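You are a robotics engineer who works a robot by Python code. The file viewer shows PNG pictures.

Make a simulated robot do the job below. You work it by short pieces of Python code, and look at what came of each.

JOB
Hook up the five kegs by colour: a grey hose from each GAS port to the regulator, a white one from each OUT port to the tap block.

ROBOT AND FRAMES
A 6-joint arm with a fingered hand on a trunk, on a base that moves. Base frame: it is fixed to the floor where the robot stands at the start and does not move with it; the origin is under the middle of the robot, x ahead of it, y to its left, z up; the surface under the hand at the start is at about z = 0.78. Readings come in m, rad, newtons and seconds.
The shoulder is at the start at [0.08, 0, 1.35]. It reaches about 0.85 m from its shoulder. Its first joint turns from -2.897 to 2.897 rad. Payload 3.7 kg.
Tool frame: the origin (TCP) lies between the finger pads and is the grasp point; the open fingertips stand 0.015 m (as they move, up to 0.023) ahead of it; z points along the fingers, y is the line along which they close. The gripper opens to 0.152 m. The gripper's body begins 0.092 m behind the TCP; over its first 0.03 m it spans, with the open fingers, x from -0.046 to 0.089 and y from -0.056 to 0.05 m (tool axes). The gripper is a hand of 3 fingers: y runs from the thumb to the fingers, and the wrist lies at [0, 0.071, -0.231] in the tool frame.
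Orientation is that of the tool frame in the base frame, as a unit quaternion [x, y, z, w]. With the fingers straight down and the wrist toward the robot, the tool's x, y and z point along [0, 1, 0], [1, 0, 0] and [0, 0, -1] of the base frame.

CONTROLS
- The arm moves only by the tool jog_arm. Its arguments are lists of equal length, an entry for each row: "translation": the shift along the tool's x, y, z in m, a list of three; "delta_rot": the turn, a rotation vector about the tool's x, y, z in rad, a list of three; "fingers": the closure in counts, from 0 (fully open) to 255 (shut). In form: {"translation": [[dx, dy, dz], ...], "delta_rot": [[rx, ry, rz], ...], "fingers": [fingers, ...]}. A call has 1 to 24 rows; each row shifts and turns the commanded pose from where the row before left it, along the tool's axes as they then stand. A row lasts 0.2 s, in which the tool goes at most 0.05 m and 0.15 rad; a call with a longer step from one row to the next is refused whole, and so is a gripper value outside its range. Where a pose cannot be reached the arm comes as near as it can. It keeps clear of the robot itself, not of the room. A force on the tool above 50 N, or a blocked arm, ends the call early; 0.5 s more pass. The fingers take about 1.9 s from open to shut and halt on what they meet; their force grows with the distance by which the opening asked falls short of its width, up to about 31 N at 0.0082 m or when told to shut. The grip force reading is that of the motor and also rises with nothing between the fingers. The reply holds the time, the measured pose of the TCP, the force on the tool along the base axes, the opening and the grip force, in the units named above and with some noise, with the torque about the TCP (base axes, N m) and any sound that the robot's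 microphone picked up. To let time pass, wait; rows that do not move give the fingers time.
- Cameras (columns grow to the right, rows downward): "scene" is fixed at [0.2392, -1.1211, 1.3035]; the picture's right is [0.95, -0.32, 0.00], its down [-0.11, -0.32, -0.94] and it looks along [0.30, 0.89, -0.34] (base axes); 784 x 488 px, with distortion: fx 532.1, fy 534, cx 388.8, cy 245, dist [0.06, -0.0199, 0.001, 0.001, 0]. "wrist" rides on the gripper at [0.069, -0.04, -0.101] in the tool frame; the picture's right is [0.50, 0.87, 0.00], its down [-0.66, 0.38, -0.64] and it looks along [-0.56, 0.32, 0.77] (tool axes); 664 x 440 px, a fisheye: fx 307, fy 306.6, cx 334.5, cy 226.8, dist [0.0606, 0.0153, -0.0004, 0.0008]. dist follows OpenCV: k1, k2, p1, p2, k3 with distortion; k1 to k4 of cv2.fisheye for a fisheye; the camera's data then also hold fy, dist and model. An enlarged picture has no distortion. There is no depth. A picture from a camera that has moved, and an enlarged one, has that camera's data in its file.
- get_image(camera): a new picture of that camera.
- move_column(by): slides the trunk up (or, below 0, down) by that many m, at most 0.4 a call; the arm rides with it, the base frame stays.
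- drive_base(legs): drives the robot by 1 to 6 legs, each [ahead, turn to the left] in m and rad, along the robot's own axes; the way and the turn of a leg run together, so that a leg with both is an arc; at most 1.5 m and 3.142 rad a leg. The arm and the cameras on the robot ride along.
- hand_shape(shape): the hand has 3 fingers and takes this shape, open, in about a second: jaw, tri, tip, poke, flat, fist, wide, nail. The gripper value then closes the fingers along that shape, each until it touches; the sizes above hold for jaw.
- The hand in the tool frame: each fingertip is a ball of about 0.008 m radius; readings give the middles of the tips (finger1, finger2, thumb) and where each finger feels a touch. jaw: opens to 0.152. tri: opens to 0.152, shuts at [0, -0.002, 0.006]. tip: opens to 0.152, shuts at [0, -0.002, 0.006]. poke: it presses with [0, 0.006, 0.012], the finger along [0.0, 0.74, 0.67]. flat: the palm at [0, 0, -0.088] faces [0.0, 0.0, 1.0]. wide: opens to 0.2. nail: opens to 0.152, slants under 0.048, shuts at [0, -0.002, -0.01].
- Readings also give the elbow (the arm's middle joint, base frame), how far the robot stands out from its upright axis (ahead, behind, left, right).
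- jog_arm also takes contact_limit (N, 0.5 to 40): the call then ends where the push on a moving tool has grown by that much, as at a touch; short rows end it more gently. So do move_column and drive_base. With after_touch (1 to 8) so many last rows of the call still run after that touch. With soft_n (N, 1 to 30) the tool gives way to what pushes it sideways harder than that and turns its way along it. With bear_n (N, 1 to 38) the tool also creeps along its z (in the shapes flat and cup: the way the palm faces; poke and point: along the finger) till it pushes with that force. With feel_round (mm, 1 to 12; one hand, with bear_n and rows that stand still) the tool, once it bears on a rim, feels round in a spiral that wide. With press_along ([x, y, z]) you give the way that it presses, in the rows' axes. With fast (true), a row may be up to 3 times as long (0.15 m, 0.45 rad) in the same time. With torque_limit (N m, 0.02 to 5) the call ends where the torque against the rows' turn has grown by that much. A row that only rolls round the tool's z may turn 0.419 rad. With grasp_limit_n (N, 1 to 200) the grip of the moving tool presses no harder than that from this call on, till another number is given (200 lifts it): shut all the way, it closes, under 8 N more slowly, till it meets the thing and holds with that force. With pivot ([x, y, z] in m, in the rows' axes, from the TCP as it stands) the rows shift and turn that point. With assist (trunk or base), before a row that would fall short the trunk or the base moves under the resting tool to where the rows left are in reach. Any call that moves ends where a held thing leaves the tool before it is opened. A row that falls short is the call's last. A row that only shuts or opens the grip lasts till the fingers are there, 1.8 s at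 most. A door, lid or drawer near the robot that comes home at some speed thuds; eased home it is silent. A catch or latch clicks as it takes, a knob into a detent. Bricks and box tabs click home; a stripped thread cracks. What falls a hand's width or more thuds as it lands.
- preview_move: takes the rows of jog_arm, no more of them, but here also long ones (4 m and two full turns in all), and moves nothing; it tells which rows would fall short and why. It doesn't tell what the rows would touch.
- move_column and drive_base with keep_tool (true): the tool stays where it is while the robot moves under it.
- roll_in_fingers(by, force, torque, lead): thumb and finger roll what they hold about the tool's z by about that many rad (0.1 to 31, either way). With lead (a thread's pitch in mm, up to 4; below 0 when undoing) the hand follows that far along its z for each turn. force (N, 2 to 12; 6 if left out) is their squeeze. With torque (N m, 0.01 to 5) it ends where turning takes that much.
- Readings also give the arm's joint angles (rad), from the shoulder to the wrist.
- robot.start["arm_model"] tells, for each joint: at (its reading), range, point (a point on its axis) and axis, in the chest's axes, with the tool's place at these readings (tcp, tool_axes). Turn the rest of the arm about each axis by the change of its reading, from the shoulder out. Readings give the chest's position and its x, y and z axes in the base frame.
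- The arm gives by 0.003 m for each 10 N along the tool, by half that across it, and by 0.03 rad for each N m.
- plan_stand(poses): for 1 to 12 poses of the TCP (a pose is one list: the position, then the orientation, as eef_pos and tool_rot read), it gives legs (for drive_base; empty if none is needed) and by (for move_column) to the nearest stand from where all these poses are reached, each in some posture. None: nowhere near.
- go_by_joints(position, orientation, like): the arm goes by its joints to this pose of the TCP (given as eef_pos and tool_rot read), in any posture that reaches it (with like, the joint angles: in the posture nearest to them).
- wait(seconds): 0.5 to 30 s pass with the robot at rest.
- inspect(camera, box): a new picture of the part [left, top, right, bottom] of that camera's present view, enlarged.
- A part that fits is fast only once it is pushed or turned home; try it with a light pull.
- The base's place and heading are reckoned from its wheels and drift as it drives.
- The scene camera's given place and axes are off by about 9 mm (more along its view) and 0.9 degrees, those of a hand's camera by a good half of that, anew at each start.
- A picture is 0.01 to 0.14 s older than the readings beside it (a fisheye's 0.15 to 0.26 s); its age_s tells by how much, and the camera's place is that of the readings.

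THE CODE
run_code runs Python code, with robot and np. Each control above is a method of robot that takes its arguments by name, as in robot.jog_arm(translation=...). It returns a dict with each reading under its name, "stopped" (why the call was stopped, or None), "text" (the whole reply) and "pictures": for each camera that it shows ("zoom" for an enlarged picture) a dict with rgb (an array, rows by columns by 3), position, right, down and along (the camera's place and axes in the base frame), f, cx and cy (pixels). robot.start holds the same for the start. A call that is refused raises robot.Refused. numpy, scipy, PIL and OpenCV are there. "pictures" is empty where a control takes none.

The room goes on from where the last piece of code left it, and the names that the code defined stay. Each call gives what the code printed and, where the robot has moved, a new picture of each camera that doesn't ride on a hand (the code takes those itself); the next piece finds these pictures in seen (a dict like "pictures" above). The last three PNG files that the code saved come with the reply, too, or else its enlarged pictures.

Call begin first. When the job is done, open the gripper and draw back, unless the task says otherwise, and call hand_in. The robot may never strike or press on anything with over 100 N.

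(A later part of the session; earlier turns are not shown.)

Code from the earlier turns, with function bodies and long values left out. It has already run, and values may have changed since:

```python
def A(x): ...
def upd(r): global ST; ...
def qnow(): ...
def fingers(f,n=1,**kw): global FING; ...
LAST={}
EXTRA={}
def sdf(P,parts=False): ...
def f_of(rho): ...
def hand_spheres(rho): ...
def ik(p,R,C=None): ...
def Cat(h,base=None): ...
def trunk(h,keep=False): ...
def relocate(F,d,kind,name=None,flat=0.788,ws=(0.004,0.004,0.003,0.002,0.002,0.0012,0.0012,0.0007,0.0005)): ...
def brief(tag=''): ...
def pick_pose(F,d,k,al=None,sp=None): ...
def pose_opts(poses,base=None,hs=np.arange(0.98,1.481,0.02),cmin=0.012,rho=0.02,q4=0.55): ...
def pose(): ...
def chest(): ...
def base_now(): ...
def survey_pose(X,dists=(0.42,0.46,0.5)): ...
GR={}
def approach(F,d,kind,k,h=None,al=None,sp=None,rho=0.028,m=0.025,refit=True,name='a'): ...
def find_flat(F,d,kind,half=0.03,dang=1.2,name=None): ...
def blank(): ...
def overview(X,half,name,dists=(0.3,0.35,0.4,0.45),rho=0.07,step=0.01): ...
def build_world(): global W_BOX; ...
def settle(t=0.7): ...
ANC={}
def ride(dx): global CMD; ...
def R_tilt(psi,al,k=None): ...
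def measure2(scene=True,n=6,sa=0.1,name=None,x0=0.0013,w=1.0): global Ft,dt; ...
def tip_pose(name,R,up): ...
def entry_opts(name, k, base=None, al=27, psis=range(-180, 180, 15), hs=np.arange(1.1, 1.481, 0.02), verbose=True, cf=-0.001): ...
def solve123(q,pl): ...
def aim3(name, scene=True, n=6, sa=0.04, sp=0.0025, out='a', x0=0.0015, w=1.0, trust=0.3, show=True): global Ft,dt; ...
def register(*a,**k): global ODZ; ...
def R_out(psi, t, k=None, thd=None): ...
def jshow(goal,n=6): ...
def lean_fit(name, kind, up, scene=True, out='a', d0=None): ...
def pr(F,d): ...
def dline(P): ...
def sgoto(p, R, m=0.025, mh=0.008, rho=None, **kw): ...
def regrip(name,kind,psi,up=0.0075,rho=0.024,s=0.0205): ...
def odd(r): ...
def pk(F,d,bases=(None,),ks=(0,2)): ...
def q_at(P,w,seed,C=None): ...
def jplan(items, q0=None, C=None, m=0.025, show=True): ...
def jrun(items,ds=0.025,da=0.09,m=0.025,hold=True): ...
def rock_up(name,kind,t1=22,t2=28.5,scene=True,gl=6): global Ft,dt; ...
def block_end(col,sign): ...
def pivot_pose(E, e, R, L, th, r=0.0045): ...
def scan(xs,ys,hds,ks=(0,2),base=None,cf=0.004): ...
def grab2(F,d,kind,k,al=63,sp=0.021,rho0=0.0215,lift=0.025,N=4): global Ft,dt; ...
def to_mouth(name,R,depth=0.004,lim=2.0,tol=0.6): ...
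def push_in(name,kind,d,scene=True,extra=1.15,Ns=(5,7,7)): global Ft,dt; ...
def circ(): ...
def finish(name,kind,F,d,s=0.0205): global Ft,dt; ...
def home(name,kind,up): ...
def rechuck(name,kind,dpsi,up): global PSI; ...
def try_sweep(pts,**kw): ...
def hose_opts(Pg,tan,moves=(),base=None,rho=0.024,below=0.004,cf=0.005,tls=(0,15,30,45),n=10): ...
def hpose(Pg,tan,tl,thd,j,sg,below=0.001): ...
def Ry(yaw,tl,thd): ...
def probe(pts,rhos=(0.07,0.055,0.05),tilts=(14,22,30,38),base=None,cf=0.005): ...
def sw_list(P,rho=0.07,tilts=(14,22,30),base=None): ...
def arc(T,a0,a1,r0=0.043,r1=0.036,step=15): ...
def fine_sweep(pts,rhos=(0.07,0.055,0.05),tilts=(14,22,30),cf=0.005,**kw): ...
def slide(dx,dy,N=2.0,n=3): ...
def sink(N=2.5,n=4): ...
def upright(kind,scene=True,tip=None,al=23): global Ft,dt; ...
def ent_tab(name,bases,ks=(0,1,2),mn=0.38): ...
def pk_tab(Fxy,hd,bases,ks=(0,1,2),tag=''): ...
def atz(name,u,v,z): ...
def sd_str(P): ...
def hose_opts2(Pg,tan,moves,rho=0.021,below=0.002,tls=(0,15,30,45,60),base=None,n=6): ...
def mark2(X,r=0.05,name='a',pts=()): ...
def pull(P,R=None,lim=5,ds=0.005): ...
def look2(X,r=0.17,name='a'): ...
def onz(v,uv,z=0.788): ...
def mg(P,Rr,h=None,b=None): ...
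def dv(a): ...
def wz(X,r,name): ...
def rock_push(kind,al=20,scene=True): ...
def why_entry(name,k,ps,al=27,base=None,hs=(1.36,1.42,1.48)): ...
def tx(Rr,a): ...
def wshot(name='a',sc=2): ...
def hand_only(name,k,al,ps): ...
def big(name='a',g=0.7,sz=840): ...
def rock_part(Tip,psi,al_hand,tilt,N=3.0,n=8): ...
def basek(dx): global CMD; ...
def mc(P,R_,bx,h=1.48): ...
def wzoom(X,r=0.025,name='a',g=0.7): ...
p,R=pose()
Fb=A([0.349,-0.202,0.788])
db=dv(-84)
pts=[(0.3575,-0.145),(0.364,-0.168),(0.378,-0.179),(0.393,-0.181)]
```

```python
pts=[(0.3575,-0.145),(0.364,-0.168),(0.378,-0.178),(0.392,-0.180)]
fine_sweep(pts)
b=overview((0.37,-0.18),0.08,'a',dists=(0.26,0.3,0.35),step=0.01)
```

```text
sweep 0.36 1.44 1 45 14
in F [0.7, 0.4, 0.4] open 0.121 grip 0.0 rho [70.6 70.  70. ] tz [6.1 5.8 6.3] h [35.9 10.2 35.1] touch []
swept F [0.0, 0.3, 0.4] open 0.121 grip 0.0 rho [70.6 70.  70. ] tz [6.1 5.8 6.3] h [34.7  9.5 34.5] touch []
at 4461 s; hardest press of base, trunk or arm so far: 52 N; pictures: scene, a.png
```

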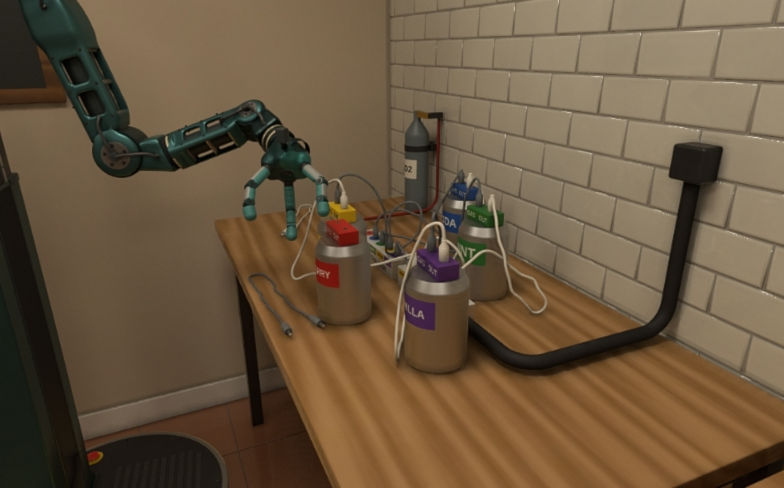

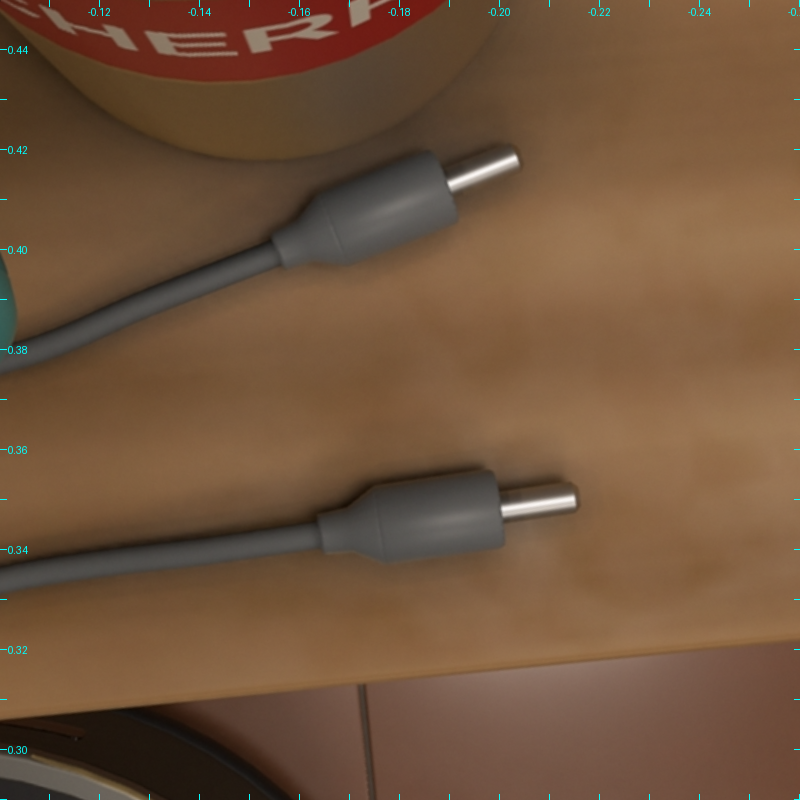

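```python
F,d=find_flat(A([0.348,-0.2,0.788]),dv(-83),'g',0.01,0.3)
p,R=pose(); sgoto(p+[-0.02,0,0.06],R); ride(-0.08)
fingers(f_of(0.06)); survey_pose([0.52,-0.1,0.9]); register(half=0.024); register(); print(base_now())
F,d=approach(F,d,'g',2,h=1.36,al=63,sp=0.021,name='a',m=0.02); print(F,d,qnow().round(2)); look2(F+[0.02,0.05,0.08],0.18,'b')
```

```text
found 0.69 [ 0.3487 -0.1998  0.788 ] [ 0.1575 -0.9875  0.    ] [(170, 192, 193)]
Traceback (most recent call last):
  File "code620", line 2, in <module>
    p,R=pose(); sgoto(p+[-0.02,0,0.06],R); ride(-0.08)
                ~~~~~^^^^^^^^^^^^^^^^^^^^
  File "code319", line 6, in sgoto
    assert min(ca[1:])>min(m,ca[0]-0.002),('arm',np.round(ca,3)); assert min(ch[1:])>min(mh,ch[0]-0.002),('hand',np.round(ch,3)); assert min(mg[1:])>min(0.0,mg[0]-0.01),('margin',np.round(mg,2))
                                                                                                                                         ^^^^^^^^^^^^^^^^^^^^^^^^^^^^^^^
AssertionError: ('margin', array([ 0.1 ,  0.08,  0.06,  0.04,  0.03,  0.01, -0.01, -0.03, -0.04, -0.06, -0.08, -0.09, -0.11]))
at 4461 s; hardest press of base, trunk or arm so far: 52 N; pictures: 5665_zoom.png, 5667_zoom.png
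```

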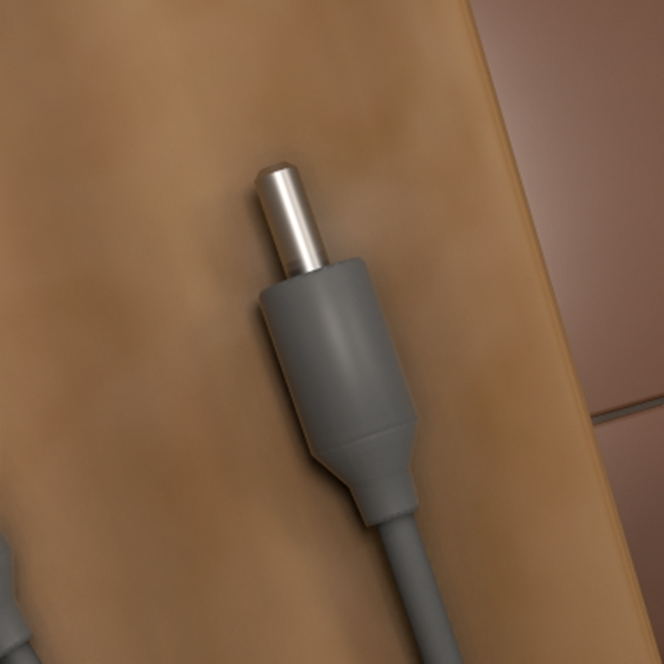

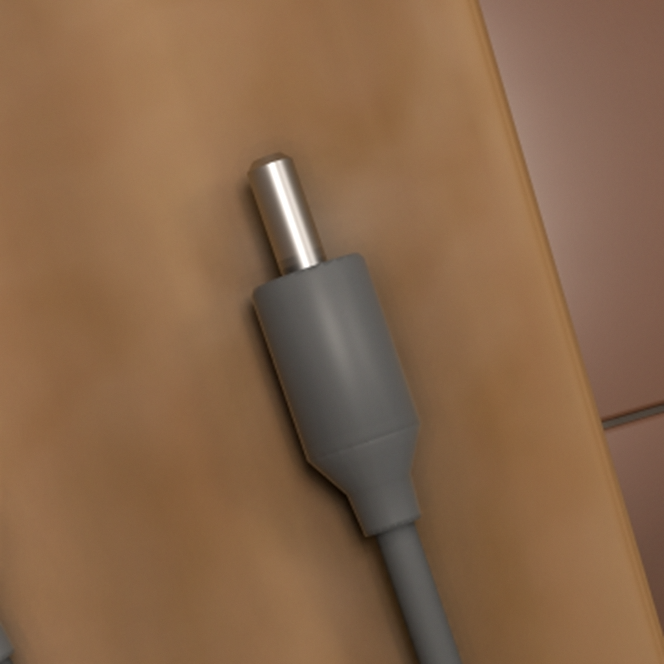

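```python
ride(-0.08)
fingers(f_of(0.06)); survey_pose([0.52,-0.1,0.9]); register(half=0.024); register(); print(base_now())
F,d=approach(F,d,'g',2,h=1.36,al=63,sp=0.021,name='a',m=0.02); print(F,d,qnow().round(2)); look2(F+[0.02,0.05,0.08],0.18,'b')
```

```text
ride clearance 0.05915705824310902
None {} [-0.1476  0.0758 -0.005 ]
register 4 ['reg_red', 'tap_red', 'gas_red', 'out_red'] shift mm [-2.3  0.2 -0.3] rot -0.0011 resid max 0.16
register 4 ['reg_red', 'tap_red', 'gas_red', 'out_red'] shift mm [ 0.  -0.1 -0.3] rot -0.0002 resid max 0.18
[-0.1496  0.0768 -0.0064]
trunk 1.36 [(0.509, 1.36, 0.44, 0.035)]
Traceback (most recent call last):
  File "code621", line 3, in <module>
    F,d=approach(F,d,'g',2,h=1.36,al=63,sp=0.021,name='a',m=0.02); print(F,d,qnow().round(2)); look2(F+[0.02,0.05,0.08],0.18,'b')
        ~~~~~~~~^^^^^^^^^^^^^^^^^^^^^^^^^^^^^^^^^^^^^^^^^^^^^^^^^
  File "code57", line 8, in approach
    fingers(f_of(rho),1,grasp_limit_n=5); go_stand(*hov,h,m=m); settle(0.5)
                                          ~~~~~~~~^^^^^^^^^^^^
  File "code255", line 9, in go_stand
    q=ik(p,R,Cat(h)); move_q(q,m,extra=extra); trunk(h)
                                               ~~~~~^^^
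  File "code20", line 65, in trunk
    c=min(clear(qnow(),Cat(chest()[0][2]+s*t)) for t in np.linspace(0.2,1,8)); assert c>min(0.015,clear(qnow())-0.002),('trunk clearance',c)
                                                                                      ^^^^^^^^^^^^^^^^^^^^^^^^^^^^^^^^
AssertionError: ('trunk clearance', np.float64(0.012811745816806377))
at 4474 s; hardest press of base, trunk or arm so far: 52 N; pictures: scene, 5682_zoom.png, 5683_zoom.png, 5684_zoom.png
```

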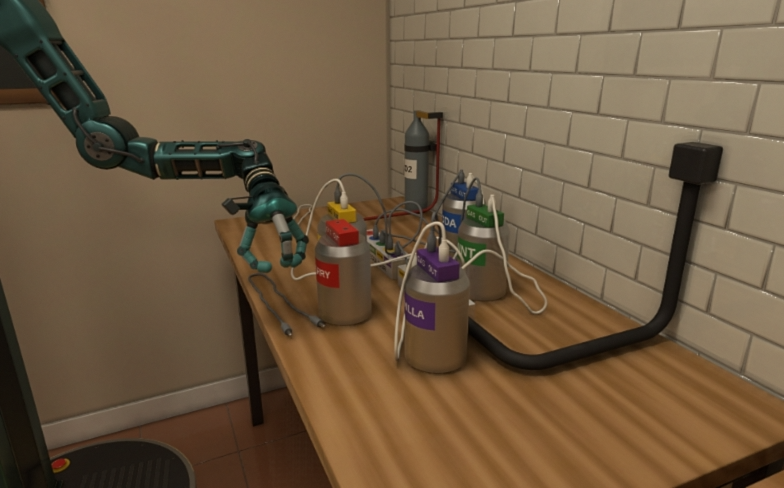

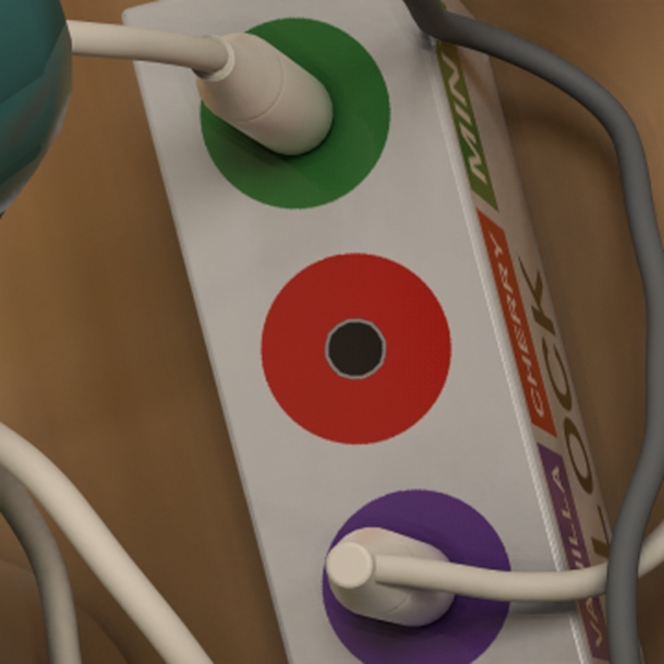

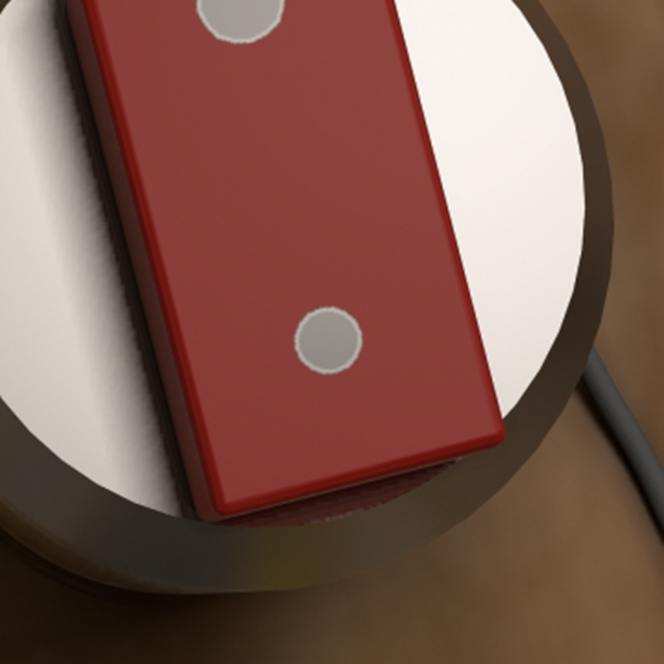

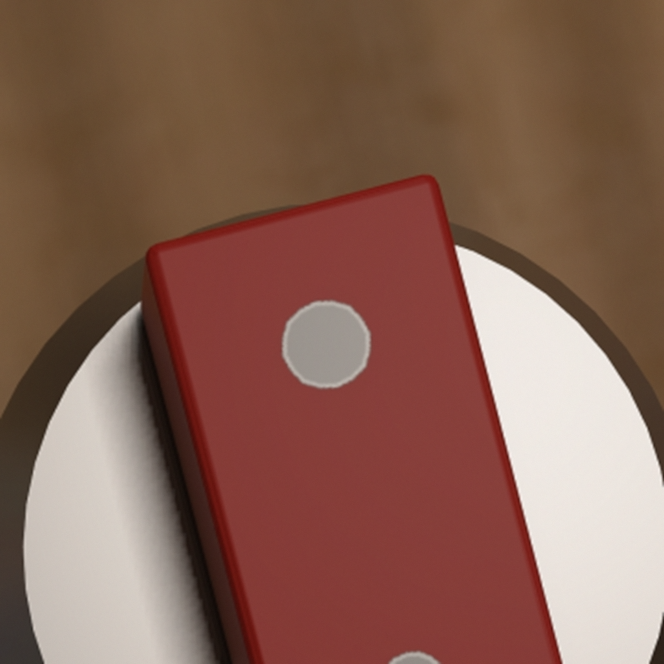

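```python
fingers(f_of(0.0215),1,grasp_limit_n=5)
g=pick_pose(F,d,2,63,0.021); H=hand_spheres(0.0215)
for z in (0.12,0.08,0.05,0.02,0):
    D=sdf(g[0]+[0,0,z]+H[:,:3]@g[1].T,True)[:,1:]-H[:,3:4]; print(z,np.unravel_index(D.argmin(),D.shape),D.min().round(4))
print(pose()[0],g[0],chest()[0]); blank()
```

```text
0.12 (np.int64(11), np.int64(10)) 0.0151
0.08 (np.int64(11), np.int64(10)) 0.0143
0.05 (np.int64(11), np.int64(10)) 0.0143
0.02 (np.int64(11), np.int64(10)) 0.0143
0 (np.int64(11), np.int64(10)) 0.0143
[ 0.3477 -0.189   0.9166] [ 0.3472 -0.1905  0.7867] [-0.1517  0.0749  1.4412]
at 4475 s; hardest press of base, trunk or arm so far: 52 N; pictures: scene, a.png
```

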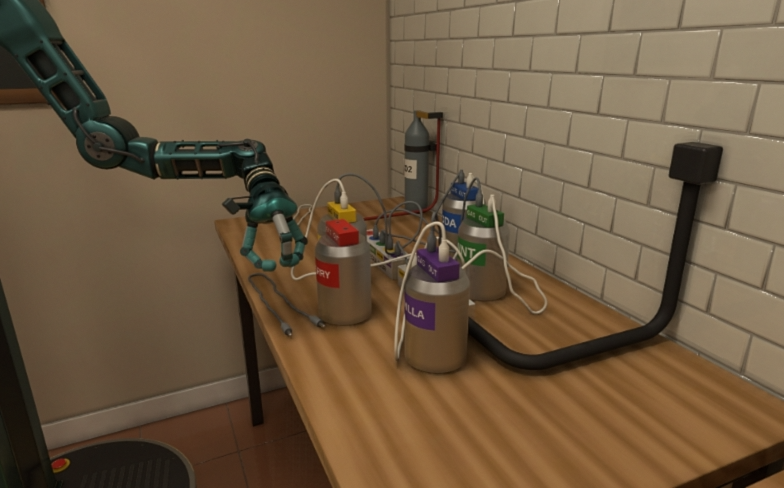

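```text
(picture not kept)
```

```python
r=upd(robot.move_column(by=float(1.36-chest()[0][2]),contact_limit=4)); CMD=None; print(r['stopped'],odd(r)); settle(0.6)
fingers(f_of(0.026),1)
F,d=relocate(F,d,'g','a',ws=(0.002,0.002,0.0012,0.0012,0.0007,0.0005)); print(pose()[0],qnow().round(2)); look2(F+[0.02,0.05,0.08],0.18,'b')
```

```text
None {}
plug [ 0.3464 -0.2001  0.788 ] [ 0.1496 -0.9888  0.    ] [(105, 124, 198)] moved [-0.0023 -0.0004  0.    ]
[ 0.3487 -0.19    0.8347] [ 0.23  0.33  1.23 -1.15 -1.19 -1.71]
at 4482 s; hardest press of base, trunk or arm so far: 52 N; pictures: scene, a.png, b.png
```

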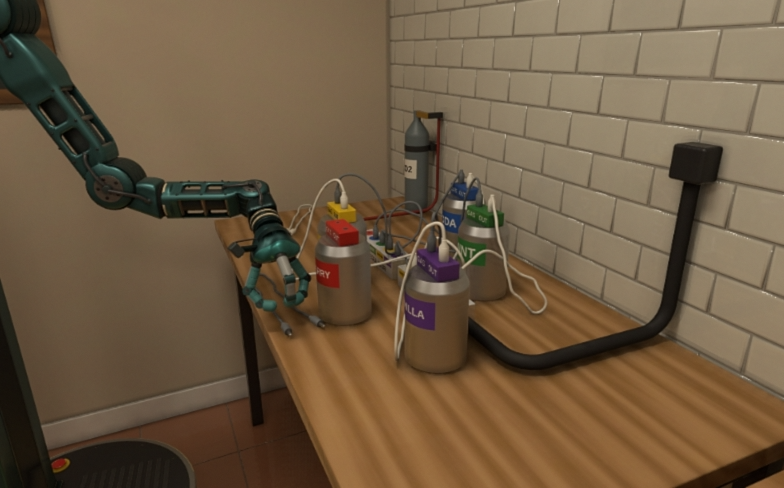

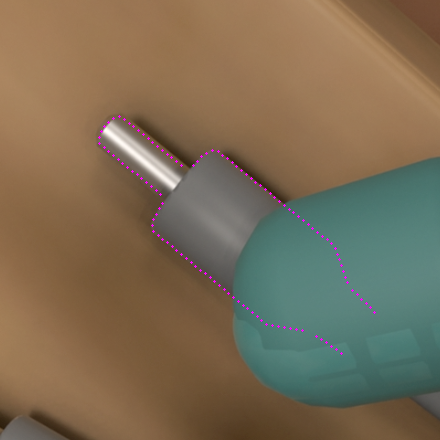

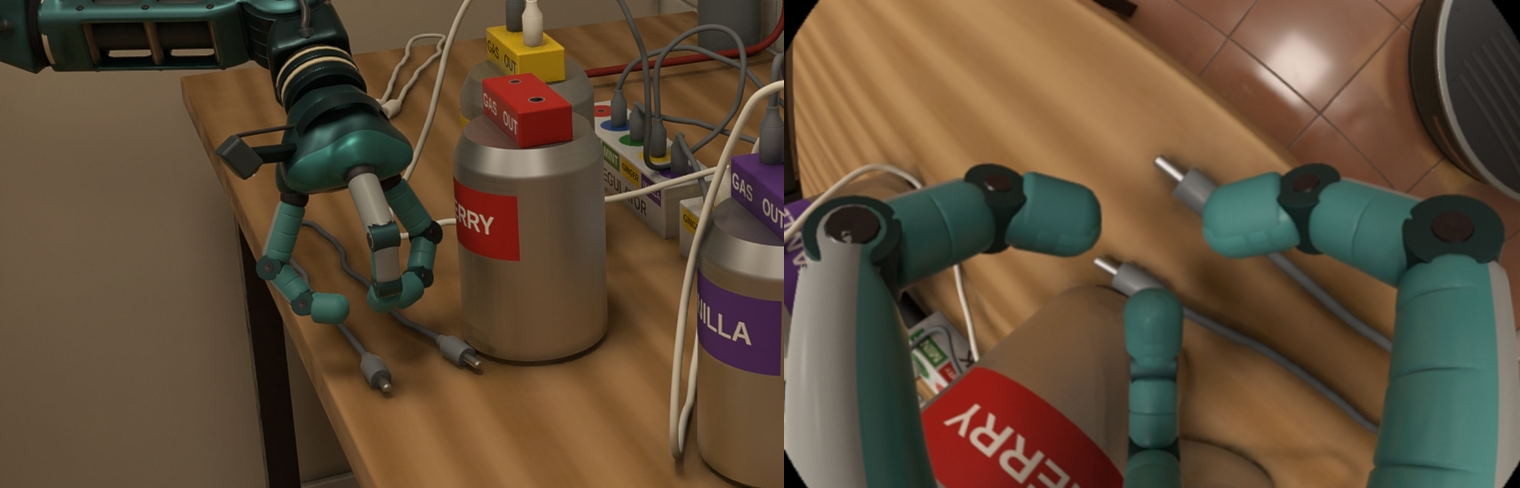

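```python
ok=grab2(F,d,'g',2); print(ok)
if ok: VS=measure2(scene=True,sa=0.05,name='a')
```

```text
STOP: stopped in row 19: the force on the tool changed by as much as was asked; the commanded po
down F [-0.5, -0.08, 0.63] open 0.0256 grip 0.1 rho [21.3 21.4 21.4] tz [ -9.2 -10.5 -10.1] h [ 8.8  9.6 24.3] touch [None, [-19, 18, -2], None]
   off along -1.4 lat -0.7 z -1.1
near F [-0.39, -0.11, 3.42] open 0.0231 grip 0.1 rho [20.  19.1 20.6] tz [-10.6 -10.4 -10.2] h [ 9.5  9.4 23. ] touch [[16, 14, -3], [-18, 15, -3], None]
shut F [-0.17, -0.5, 2.34] open 0.0191 grip 5.9 rho [16.  16.3 16.8] tz [-11.2 -10.6 -10.8] h [ 9.2  8.8 20.2] touch [[9, 9, -10], [-7, 8, -12], [0, -11, -7]]
lift F [0.27, -0.13, -0.2] open 0.0174 grip 7.8 rho [16.2 16.2 15.8] tz [-11.5 -10.2 -10.3] h [34.3 33.4 44.2] touch [[7, 8, -8], [-7, 8, -9], [-2, -11, -5]]
True
  fit 144 tip [  2.3 -21.7   9.6] [ 0.0317 -0.8506  0.5249] [(93, 100, 194), (53, 64, 121)] [[-0.5, -0.8]]
  fit 143 tip [  2.2 -21.6   9.6] [ 0.0299 -0.85    0.5259] [(92, 100, 194), (53, 65, 122)] [[-0.5, -0.9]]
alpha 58.3 side 1.8  sp 21.0  axis offset from pinch (u,v,z) mm [-1.1  0.9  1.7]
at 4498 s; hardest press of base, trunk or arm so far: 52 N; pictures: scene, a.png
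```

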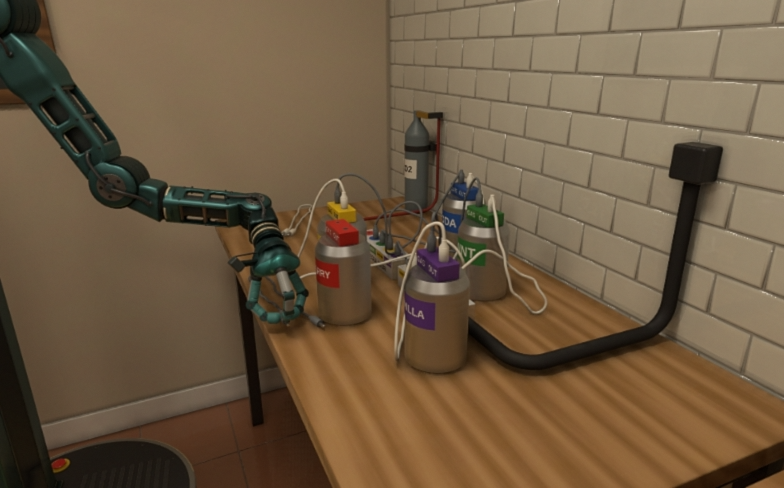

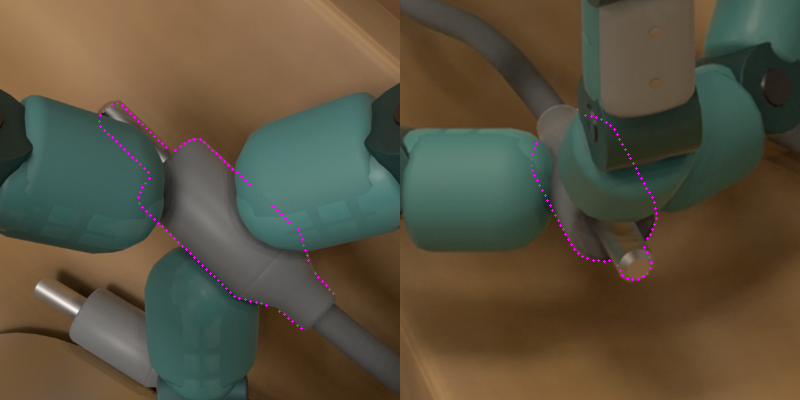

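```python
GR['k']=2
for P,h in (((0.335,-0.19,0.88),1.36),((0.335,-0.19,1.0),1.48),((0.32,-0.05,1.0),1.48),((0.33,0.1,1.0),1.48),((0.38,0.18,1.15),1.48),((0.46,0.2,1.3),1.48),((0.5,0.2,1.41),1.48)):
    print(P,[(ps,t,mc(P,R_out(ps,t,2,th),base_now()[0],h)) for ps,t,th in ((-81,25,-81),(-70,20,-30),(-60,30,0),(-45,35,10))])
blank()
```

```text
(0.335, -0.19, 0.88) [(-81, 25, (0.55, 0.057, 0.028)), (-70, 20, (0.39, 0.086, 0.047)), (-60, 30, (0.27, 0.111, 0.064)), (-45, 35, (-0.19, 0.123, 0.074))]
(0.335, -0.19, 1.0) [(-81, 25, (0.55, 0.127, 0.076)), (-70, 20, (0.39, 0.157, 0.093)), (-60, 30, (0.27, 0.178, 0.104)), (-45, 35, (-0.19, 0.183, 0.109))]
(0.32, -0.05, 1.0) [(-81, 25, (0.34, 0.113, 0.073)), (-70, 20, (0.22, 0.141, 0.091)), (-60, 30, (0.02, 0.166, 0.104)), (-45, 35, (-0.04, 0.177, 0.112))]
(0.33, 0.1, 1.0) [(-81, 25, (0.04, 0.178, 0.132)), (-70, 20, (0.3, 0.176, 0.125)), (-60, 30, (0.08, 0.178, 0.123)), (-45, 35, (-0.07, 0.174, 0.122))]
(0.38, 0.18, 1.15) [(-81, 25, (-0.15, 0.286, 0.217)), (-70, 20, (0.0, 0.27, 0.209)), (-60, 30, (0.23, 0.246, 0.207)), (-45, 35, (0.32, 0.226, 0.209))]
(0.46, 0.2, 1.3) [(-81, 25, (-0.12, 0.349, 0.31)), (-70, 20, (-0.03, 0.363, 0.304)), (-60, 30, (0.1, 0.333, 0.302)), (-45, 35, (0.25, 0.319, 0.303))]
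(0.5, 0.2, 1.41) [(-81, 25, None), (-70, 20, (-0.02, 0.402, 0.394)), (-60, 30, (0.07, 0.393, 0.389)), (-45, 35, (0.17, 0.367, 0.367))]
at 4498 s; hardest press of base, trunk or arm so far: 52 N; pictures: a.png
```

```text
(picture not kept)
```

```python
p,R=pose(); pull((0.337,-0.185,0.86),R_out(-78,24,2,-70),lim=3,ds=0.005)
trunk(1.48); brief()
pull((0.325,-0.05,0.97),R_out(-72,20,2,-40),lim=3,ds=0.006); look2(A([0.38,0.0,0.88]),0.22,'a')
pull((0.335,0.1,0.97),R_out(-70,20,2,-30),lim=3,ds=0.006); look2(A([0.38,0.1,0.88]),0.25,'b')
```

```text
pulled F [-0.04, 0.13, -0.15] open 0.0176 grip 7.5 rho [16.2 16.6 15.8] tz [-11.5 -11.  -10.3] h [86.6 87.6 95.8] touch [[8, 8, -9], [-7, 8, -10], [-1, -10, -5]]
[ 0.3358 -0.1856  0.8601]
 F [-0.5, 0.0, -0.4] open 0.0176 grip 7.5 rho [16.2 16.6 15.8] tz [-11.5 -11.  -10.3] h [203.7 204.7 212.9] touch [[7, 8, -8], [-7, 8, -9], [0, -11, -5]]
pulled F [-0.22, 0.25, -0.36] open 0.0173 grip 7.4 rho [16.2 16.6 15.8] tz [-11.5 -11.  -10.3] h [197.9 202.4 206.2] touch [[7, 8, -9], [-7, 8, -8], [-1, -11, -6]]
[ 0.3234 -0.0503  0.9719]
pulled F [0.12, 0.02, -0.24] open 0.0173 grip 7.9 rho [16.2 15.7 15.8] tz [-11.5 -11.  -10.3] h [196.4 201.9 204.6] touch [[8, 8, -8], [-7, 8, -8], [-2, -11, -5]]
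[0.3348 0.1002 0.9708]
at 4517 s; hardest press of base, trunk or arm so far: 52 N; pictures: scene, a.png, b.png
```

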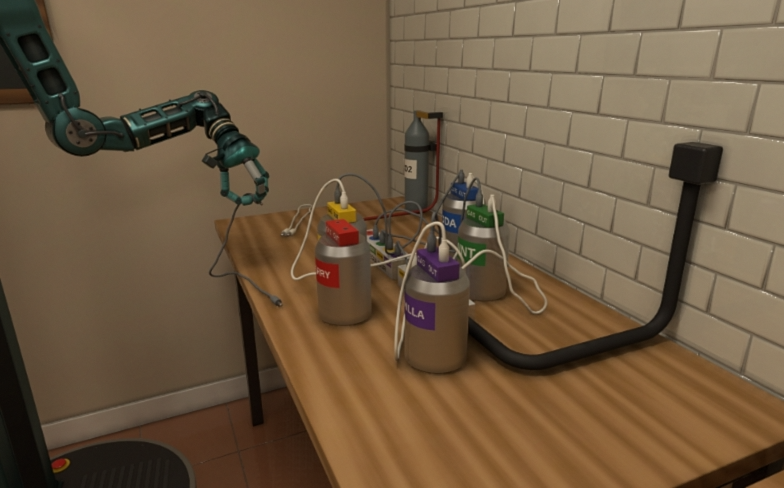

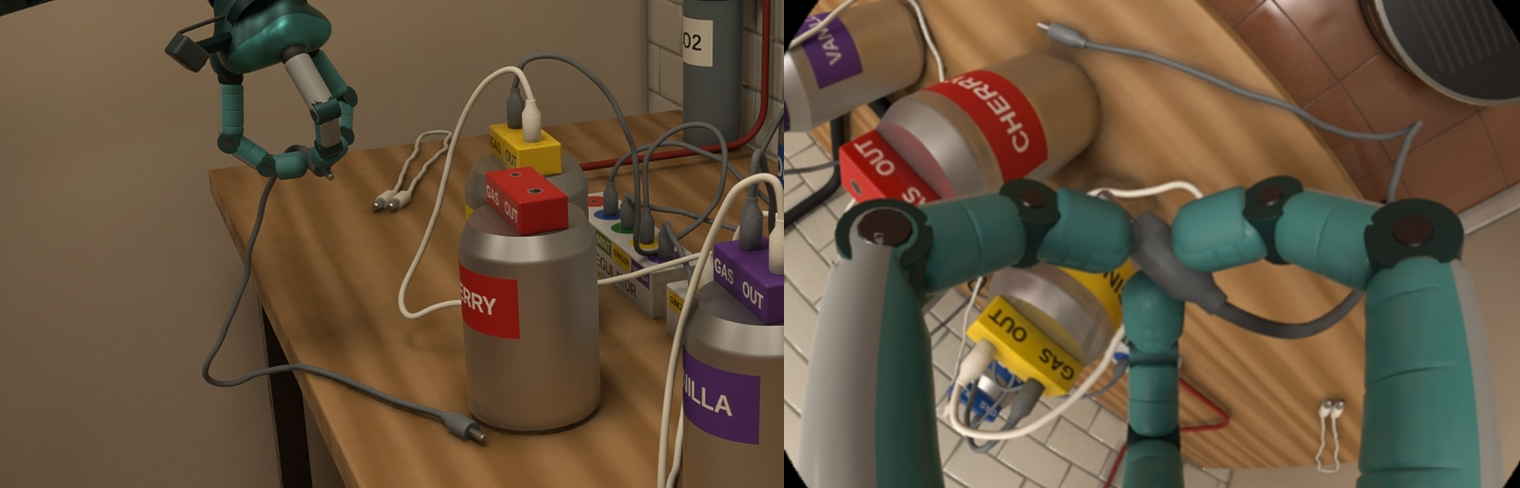

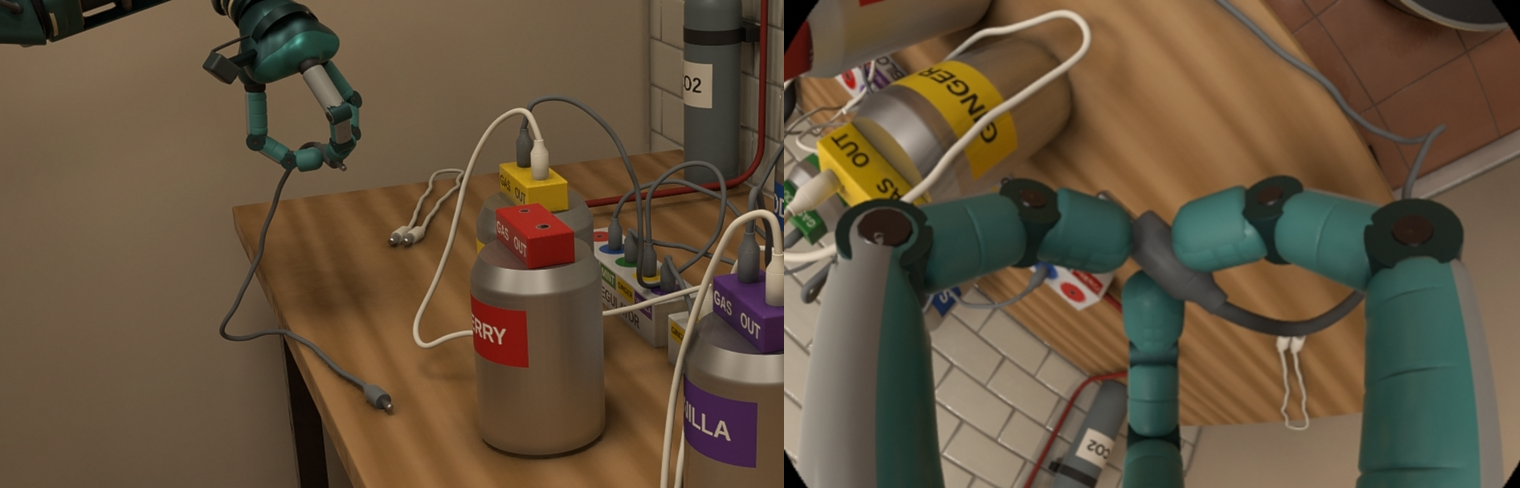

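```python
pull((0.43,0.2,1.10),R_out(-60,28,2,0),lim=3,ds=0.006); look2(A([0.38,0.15,0.92]),0.25,'a')
pull((0.49,0.22,1.28),R_out(-50,33,2,8),lim=3,ds=0.006); look2(A([0.42,0.2,1.0]),0.3,'b')
pull((0.50,0.2,1.40),R_out(-45,35,2,10),lim=3,ds=0.005); settle(2); look2(A([0.42,0.22,0.92]),0.2,'c')
```

```text
pulled F [-0.22, 0.23, -0.62] open 0.0172 grip 7.3 rho [16.2 15.7 15.8] tz [-11.5 -11.  -10.3] h [323.4 334.  333.6] touch [[8, 8, -7], [-8, 7, -8], [0, -11, -4]]
[0.4309 0.1992 1.1008]
pulled F [-0.04, 0.13, -0.24] open 0.0171 grip 7.7 rho [16.2 15.7 15.8] tz [-11.5 -11.  -10.3] h [500.9 513.1 513.3] touch [[7, 7, -8], [-7, 8, -7], [-1, -11, -5]]
[0.491  0.2208 1.2801]
pulled F [-0.35, -0.12, -0.91] open 0.0172 grip 8.0 rho [16.2 15.7 15.8] tz [-11.5 -11.  -10.3] h [620.5 632.8 634. ] touch [[7, 9, -8], [-7, 8, -8], [0, -11, -6]]
[0.5001 0.1997 1.4003]
at 4544 s; hardest press of base, trunk or arm so far: 52 N; pictures: scene, a.png, b.png, c.png
```

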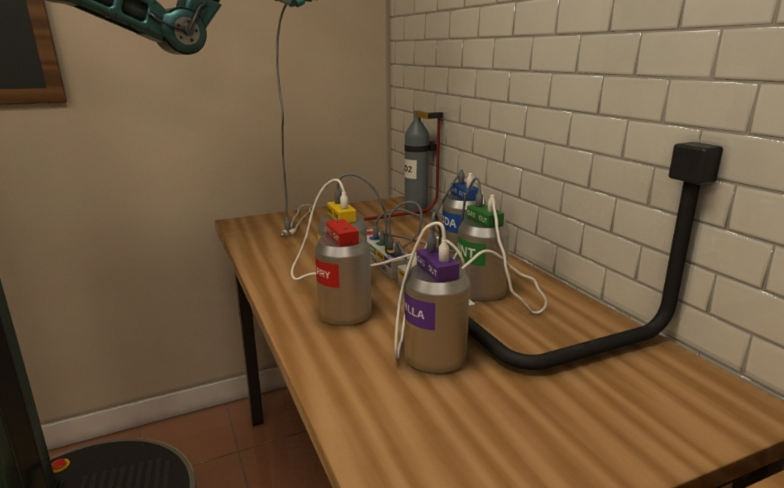

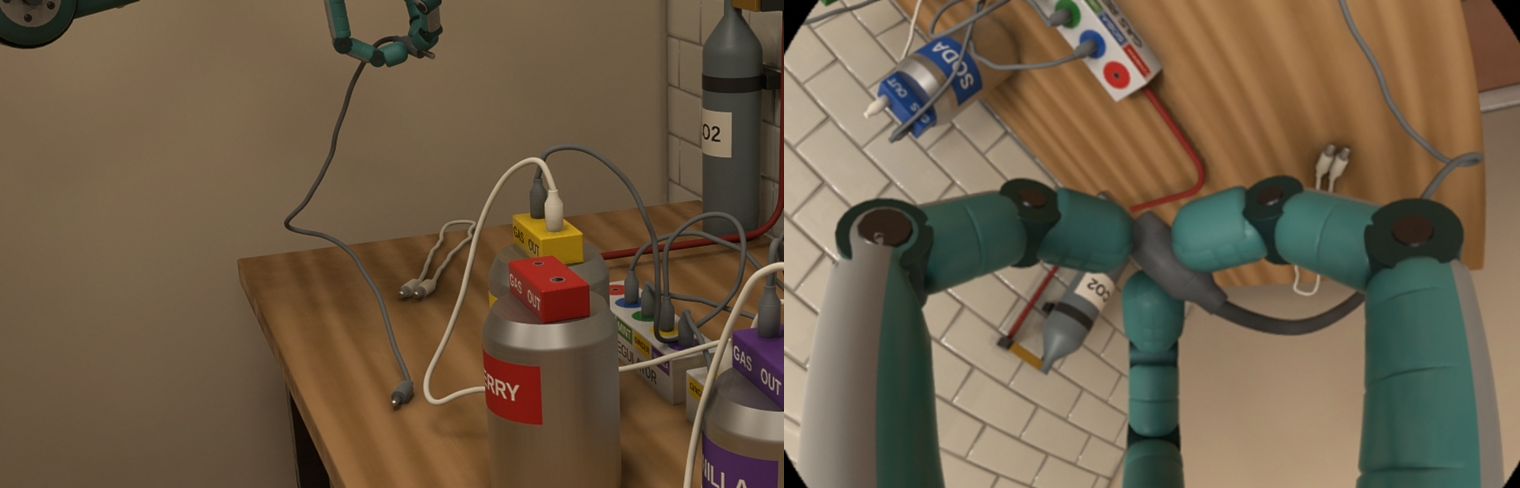

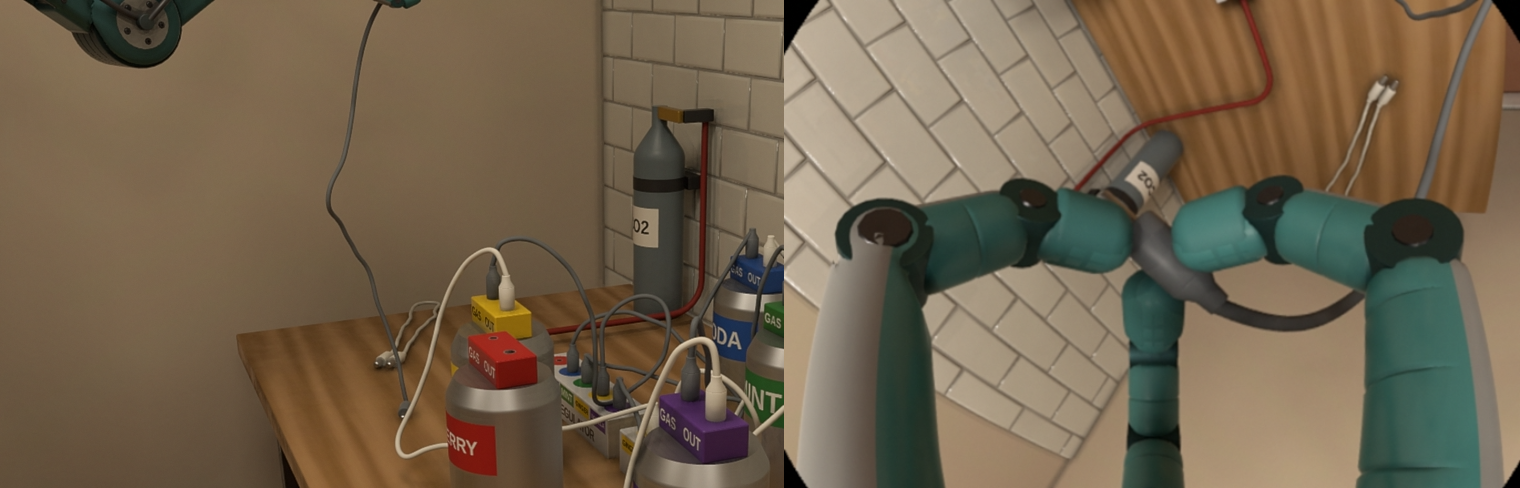

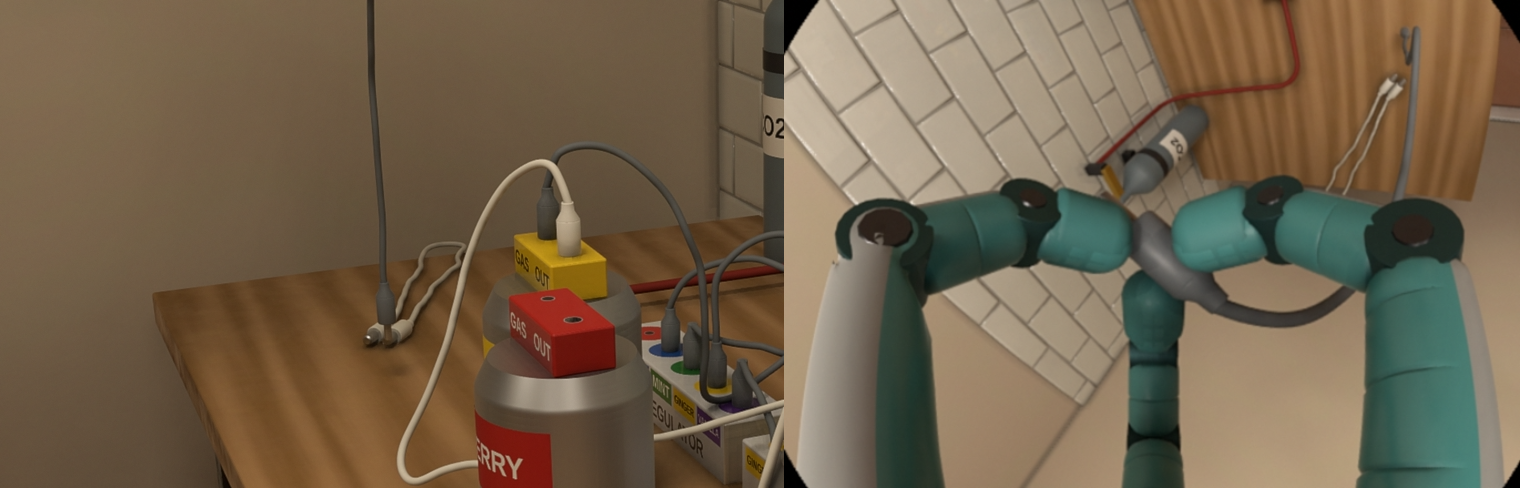

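```python
pull((0.50,0.19,1.372),R_out(-45,35,2,10),lim=3,ds=0.003)
pull((0.495,0.125,1.335),R_out(-48,33,2,5),lim=3,ds=0.004); look2(A([0.42,0.22,0.88]),0.15,'a')
print(mc((0.48,0.04,1.27),R_out(-55,28,2,0),base_now()[0]),mc((0.46,-0.07,1.19),R_out(-65,18,2,-10),base_now()[0]))
pull((0.48,0.04,1.27),R_out(-55,28,2,0),lim=3,ds=0.005); look2(A([0.42,0.15,0.98]),0.28,'b')
pull((0.46,-0.07,1.19),R_out(-65,18,2,-10),lim=3,ds=0.005); look2(A([0.42,0.1,0.98]),0.28,'c')
```

```text
pulled F [-0.14, 0.0, -0.59] open 0.0172 grip 7.8 rho [16.2 15.7 15.8] tz [-11.5 -11.  -10.3] h [592.  604.4 605.6] touch [[7, 10, -8], [-7, 8, -8], [0, -11, -5]]
[0.4989 0.1896 1.3719]
pulled F [0.04, -0.53, -0.33] open 0.0172 grip 7.2 rho [16.2 15.7 15.8] tz [-11.5 -11.  -10.3] h [555.5 567.1 568.7] touch [[7, 9, -8], [-8, 8, -8], [0, -11, -5]]
[0.4952 0.125  1.3348]
(0.26, 0.271, 0.208) (0.32, 0.213, 0.138)
pulled F [0.12, 0.07, -0.72] open 0.0173 grip 7.5 rho [16.2 16.  15.8] tz [-11.5 -10.8 -10.3] h [491.5 501.5 502.5] touch [[7, 8, -8], [-6, 9, -8], [0, -11, -5]]
[0.4808 0.0394 1.269 ]
pulled F [0.21, 0.19, -0.5] open 0.0176 grip 7.7 rho [16.2 16.  15.8] tz [-11.5 -10.8 -10.3] h [416.9 423.2 423.5] touch [[7, 8, -8], [-6, 8, -9], [-1, -11, -5]]
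[ 0.4607 -0.0696  1.1909]
at 4565 s; hardest press of base, trunk or arm so far: 52 N; pictures: scene, a.png, b.png, c.png
```

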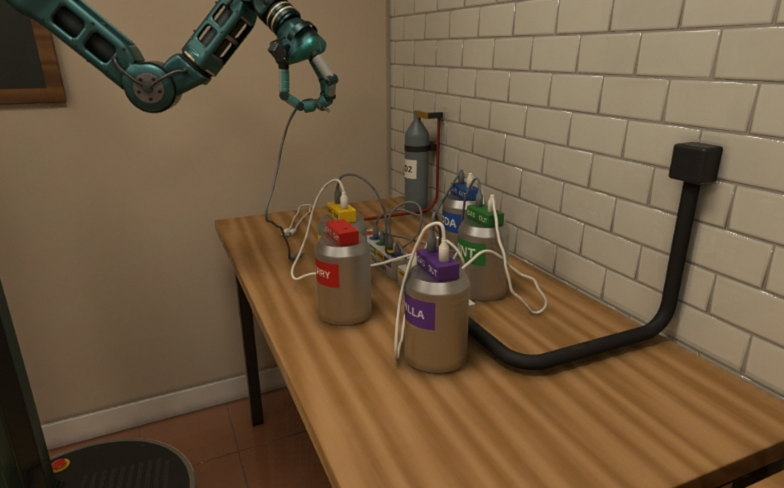

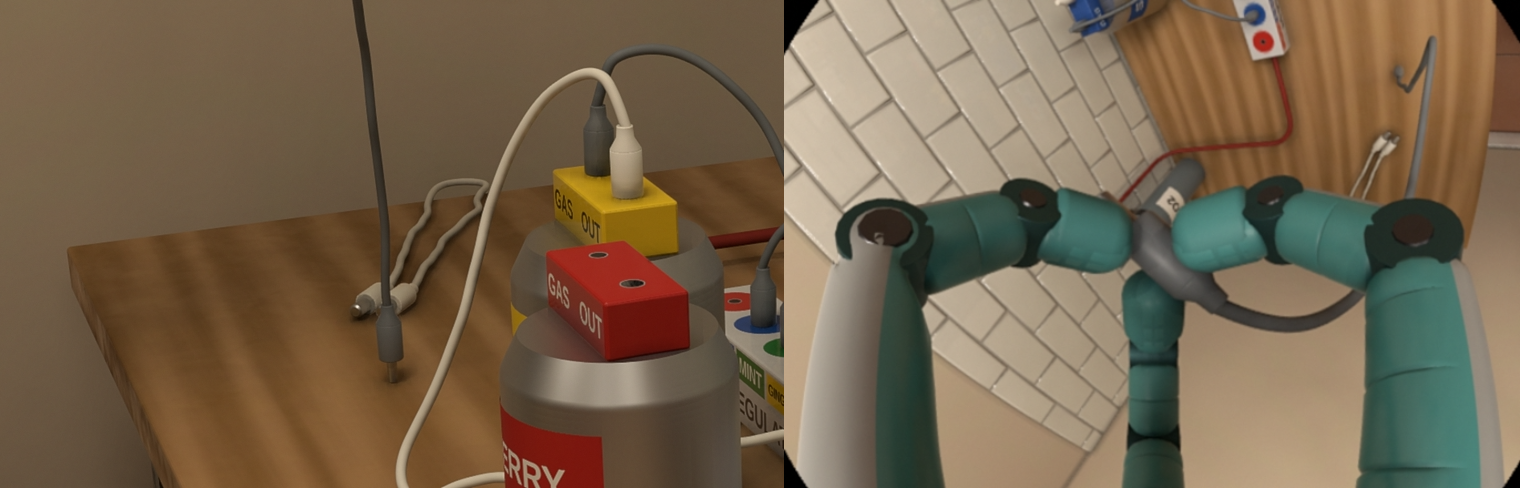

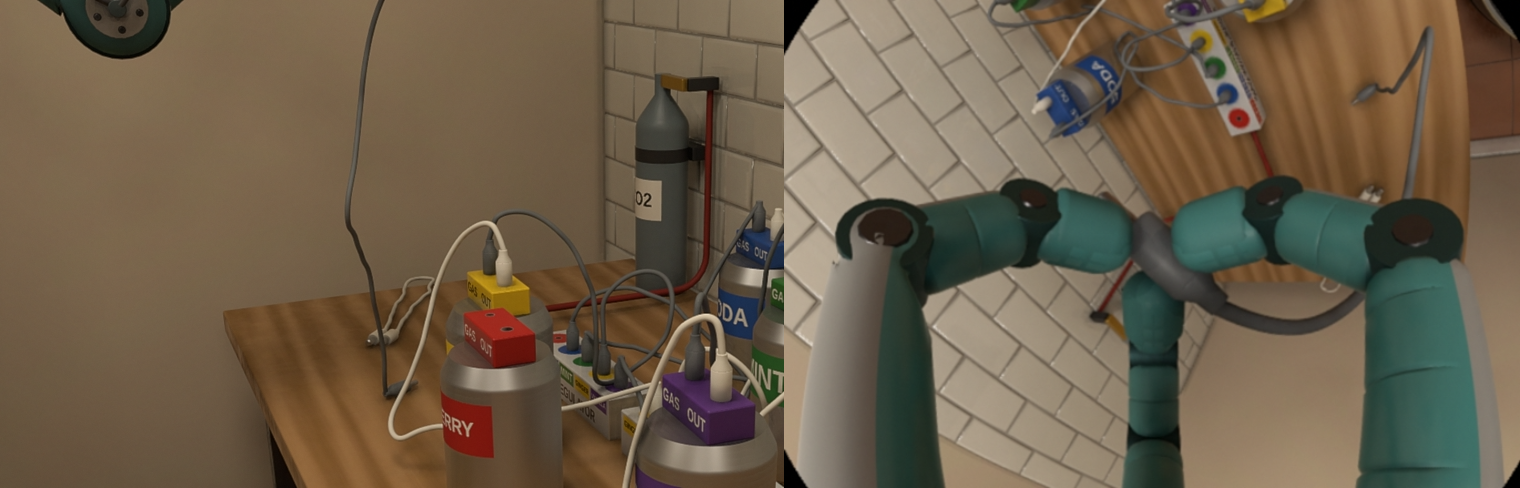

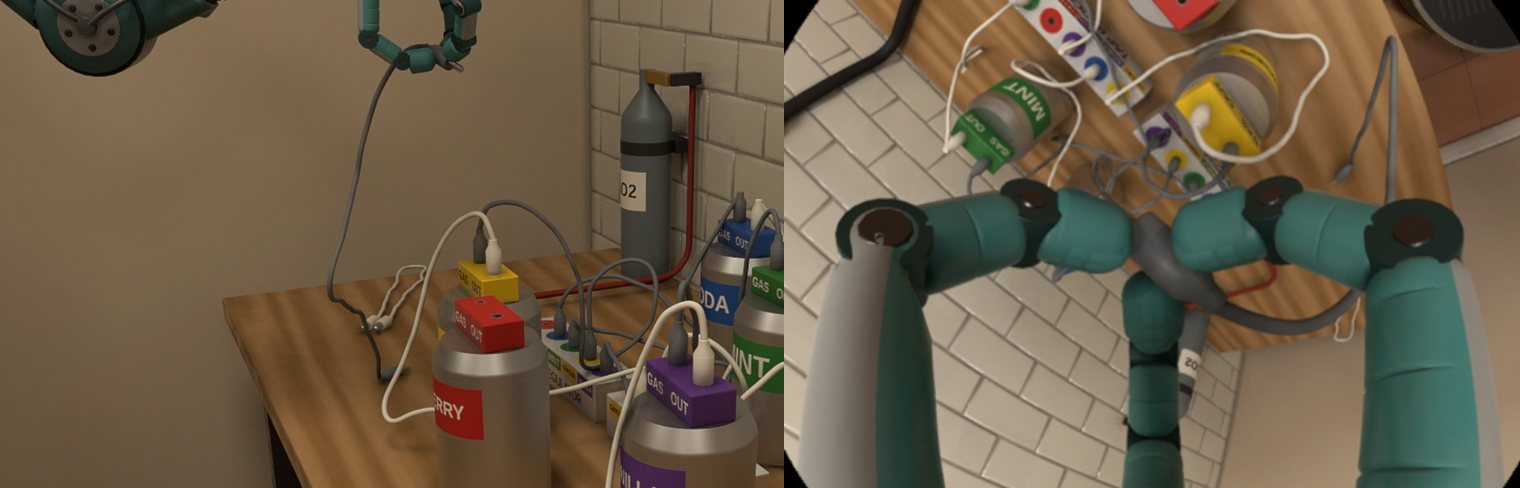

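```python
NAME='gas_red'; PSI=np.radians(-72); Rv=R_tilt(PSI,24); ANC.setdefault((NAME,'w'),np.zeros(3)); print(ANC[NAME,'w'],ANC.get((NAME,'s')))
pull(*tip_pose(NAME,R_tilt(PSI,10),0.14),lim=3,ds=0.005)
basek(0.08)
pull(*tip_pose(NAME,Rv,0.09),lim=3,ds=0.004)
pull(*tip_pose(NAME,Rv,0.04),lim=3,ds=0.004)
e=aim3(NAME,scene=True,x0=0.001,w=0.7,sa=0.06,out='a'); look2(A([0.44,0.0,0.95]),0.22,'b')
```

```text
[0. 0. 0.] None
pulled F [0.21, -0.36, 0.05] open 0.0173 grip 8.3 rho [16.2 16.  15.8] tz [-11.5 -10.8 -10.3] h [361.2 360.6 355.9] touch [[6, 8, -9], [-7, 7, -7], [0, -10, -5]]
[ 0.4655 -0.1112  1.1285]
basek margin 0.09 clear 0.176
None {} [-0.0758  0.075  -0.0134]
 F [0.17, 0.19, -0.46] open 0.0172 grip 7.5 rho [15.6 16.  15.8] tz [-11.  -10.8 -10.3] h [361.  360.9 356.2] touch [[7, 8, -8], [-6, 8, -8], [1, -11, -5]]
pulled F [0.11, -0.19, -0.52] open 0.0171 grip 7.3 rho [16.  14.6 15.8] tz [-10.4 -10.6 -10.3] h [316.2 316.  306.1] touch [[7, 9, -9], [-6, 8, -8], [1, -11, -4]]
[ 0.4657 -0.1135  1.0831]
pulled F [0.05, -0.31, -0.36] open 0.0172 grip 7.7 rho [15.4 14.6 15.8] tz [-11.5 -10.6 -10.3] h [267.9 266.9 257. ] touch [[7, 8, -9], [-7, 8, -8], [0, -12, -5]]
[ 0.4652 -0.1139  1.034 ]
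   scene pre-shift [-1.9  0.2 -0.7]
alpha 61.4 side 2.1  sp 19.5  axis offset from pinch (u,v,z) mm [-0.6  0.1  1. ]
   [(76, 80, 191), (73, 94, 182)] [[-0.2, -0.4]] fresh tri gap 0.1 hole [-1.4 -0.7 -0.5] tip-hole [ 1.7 -0.7 43.9] tilt 37.3
at 4581 s; hardest press of base, trunk or arm so far: 52 N; pictures: scene, a.png, b.png
```

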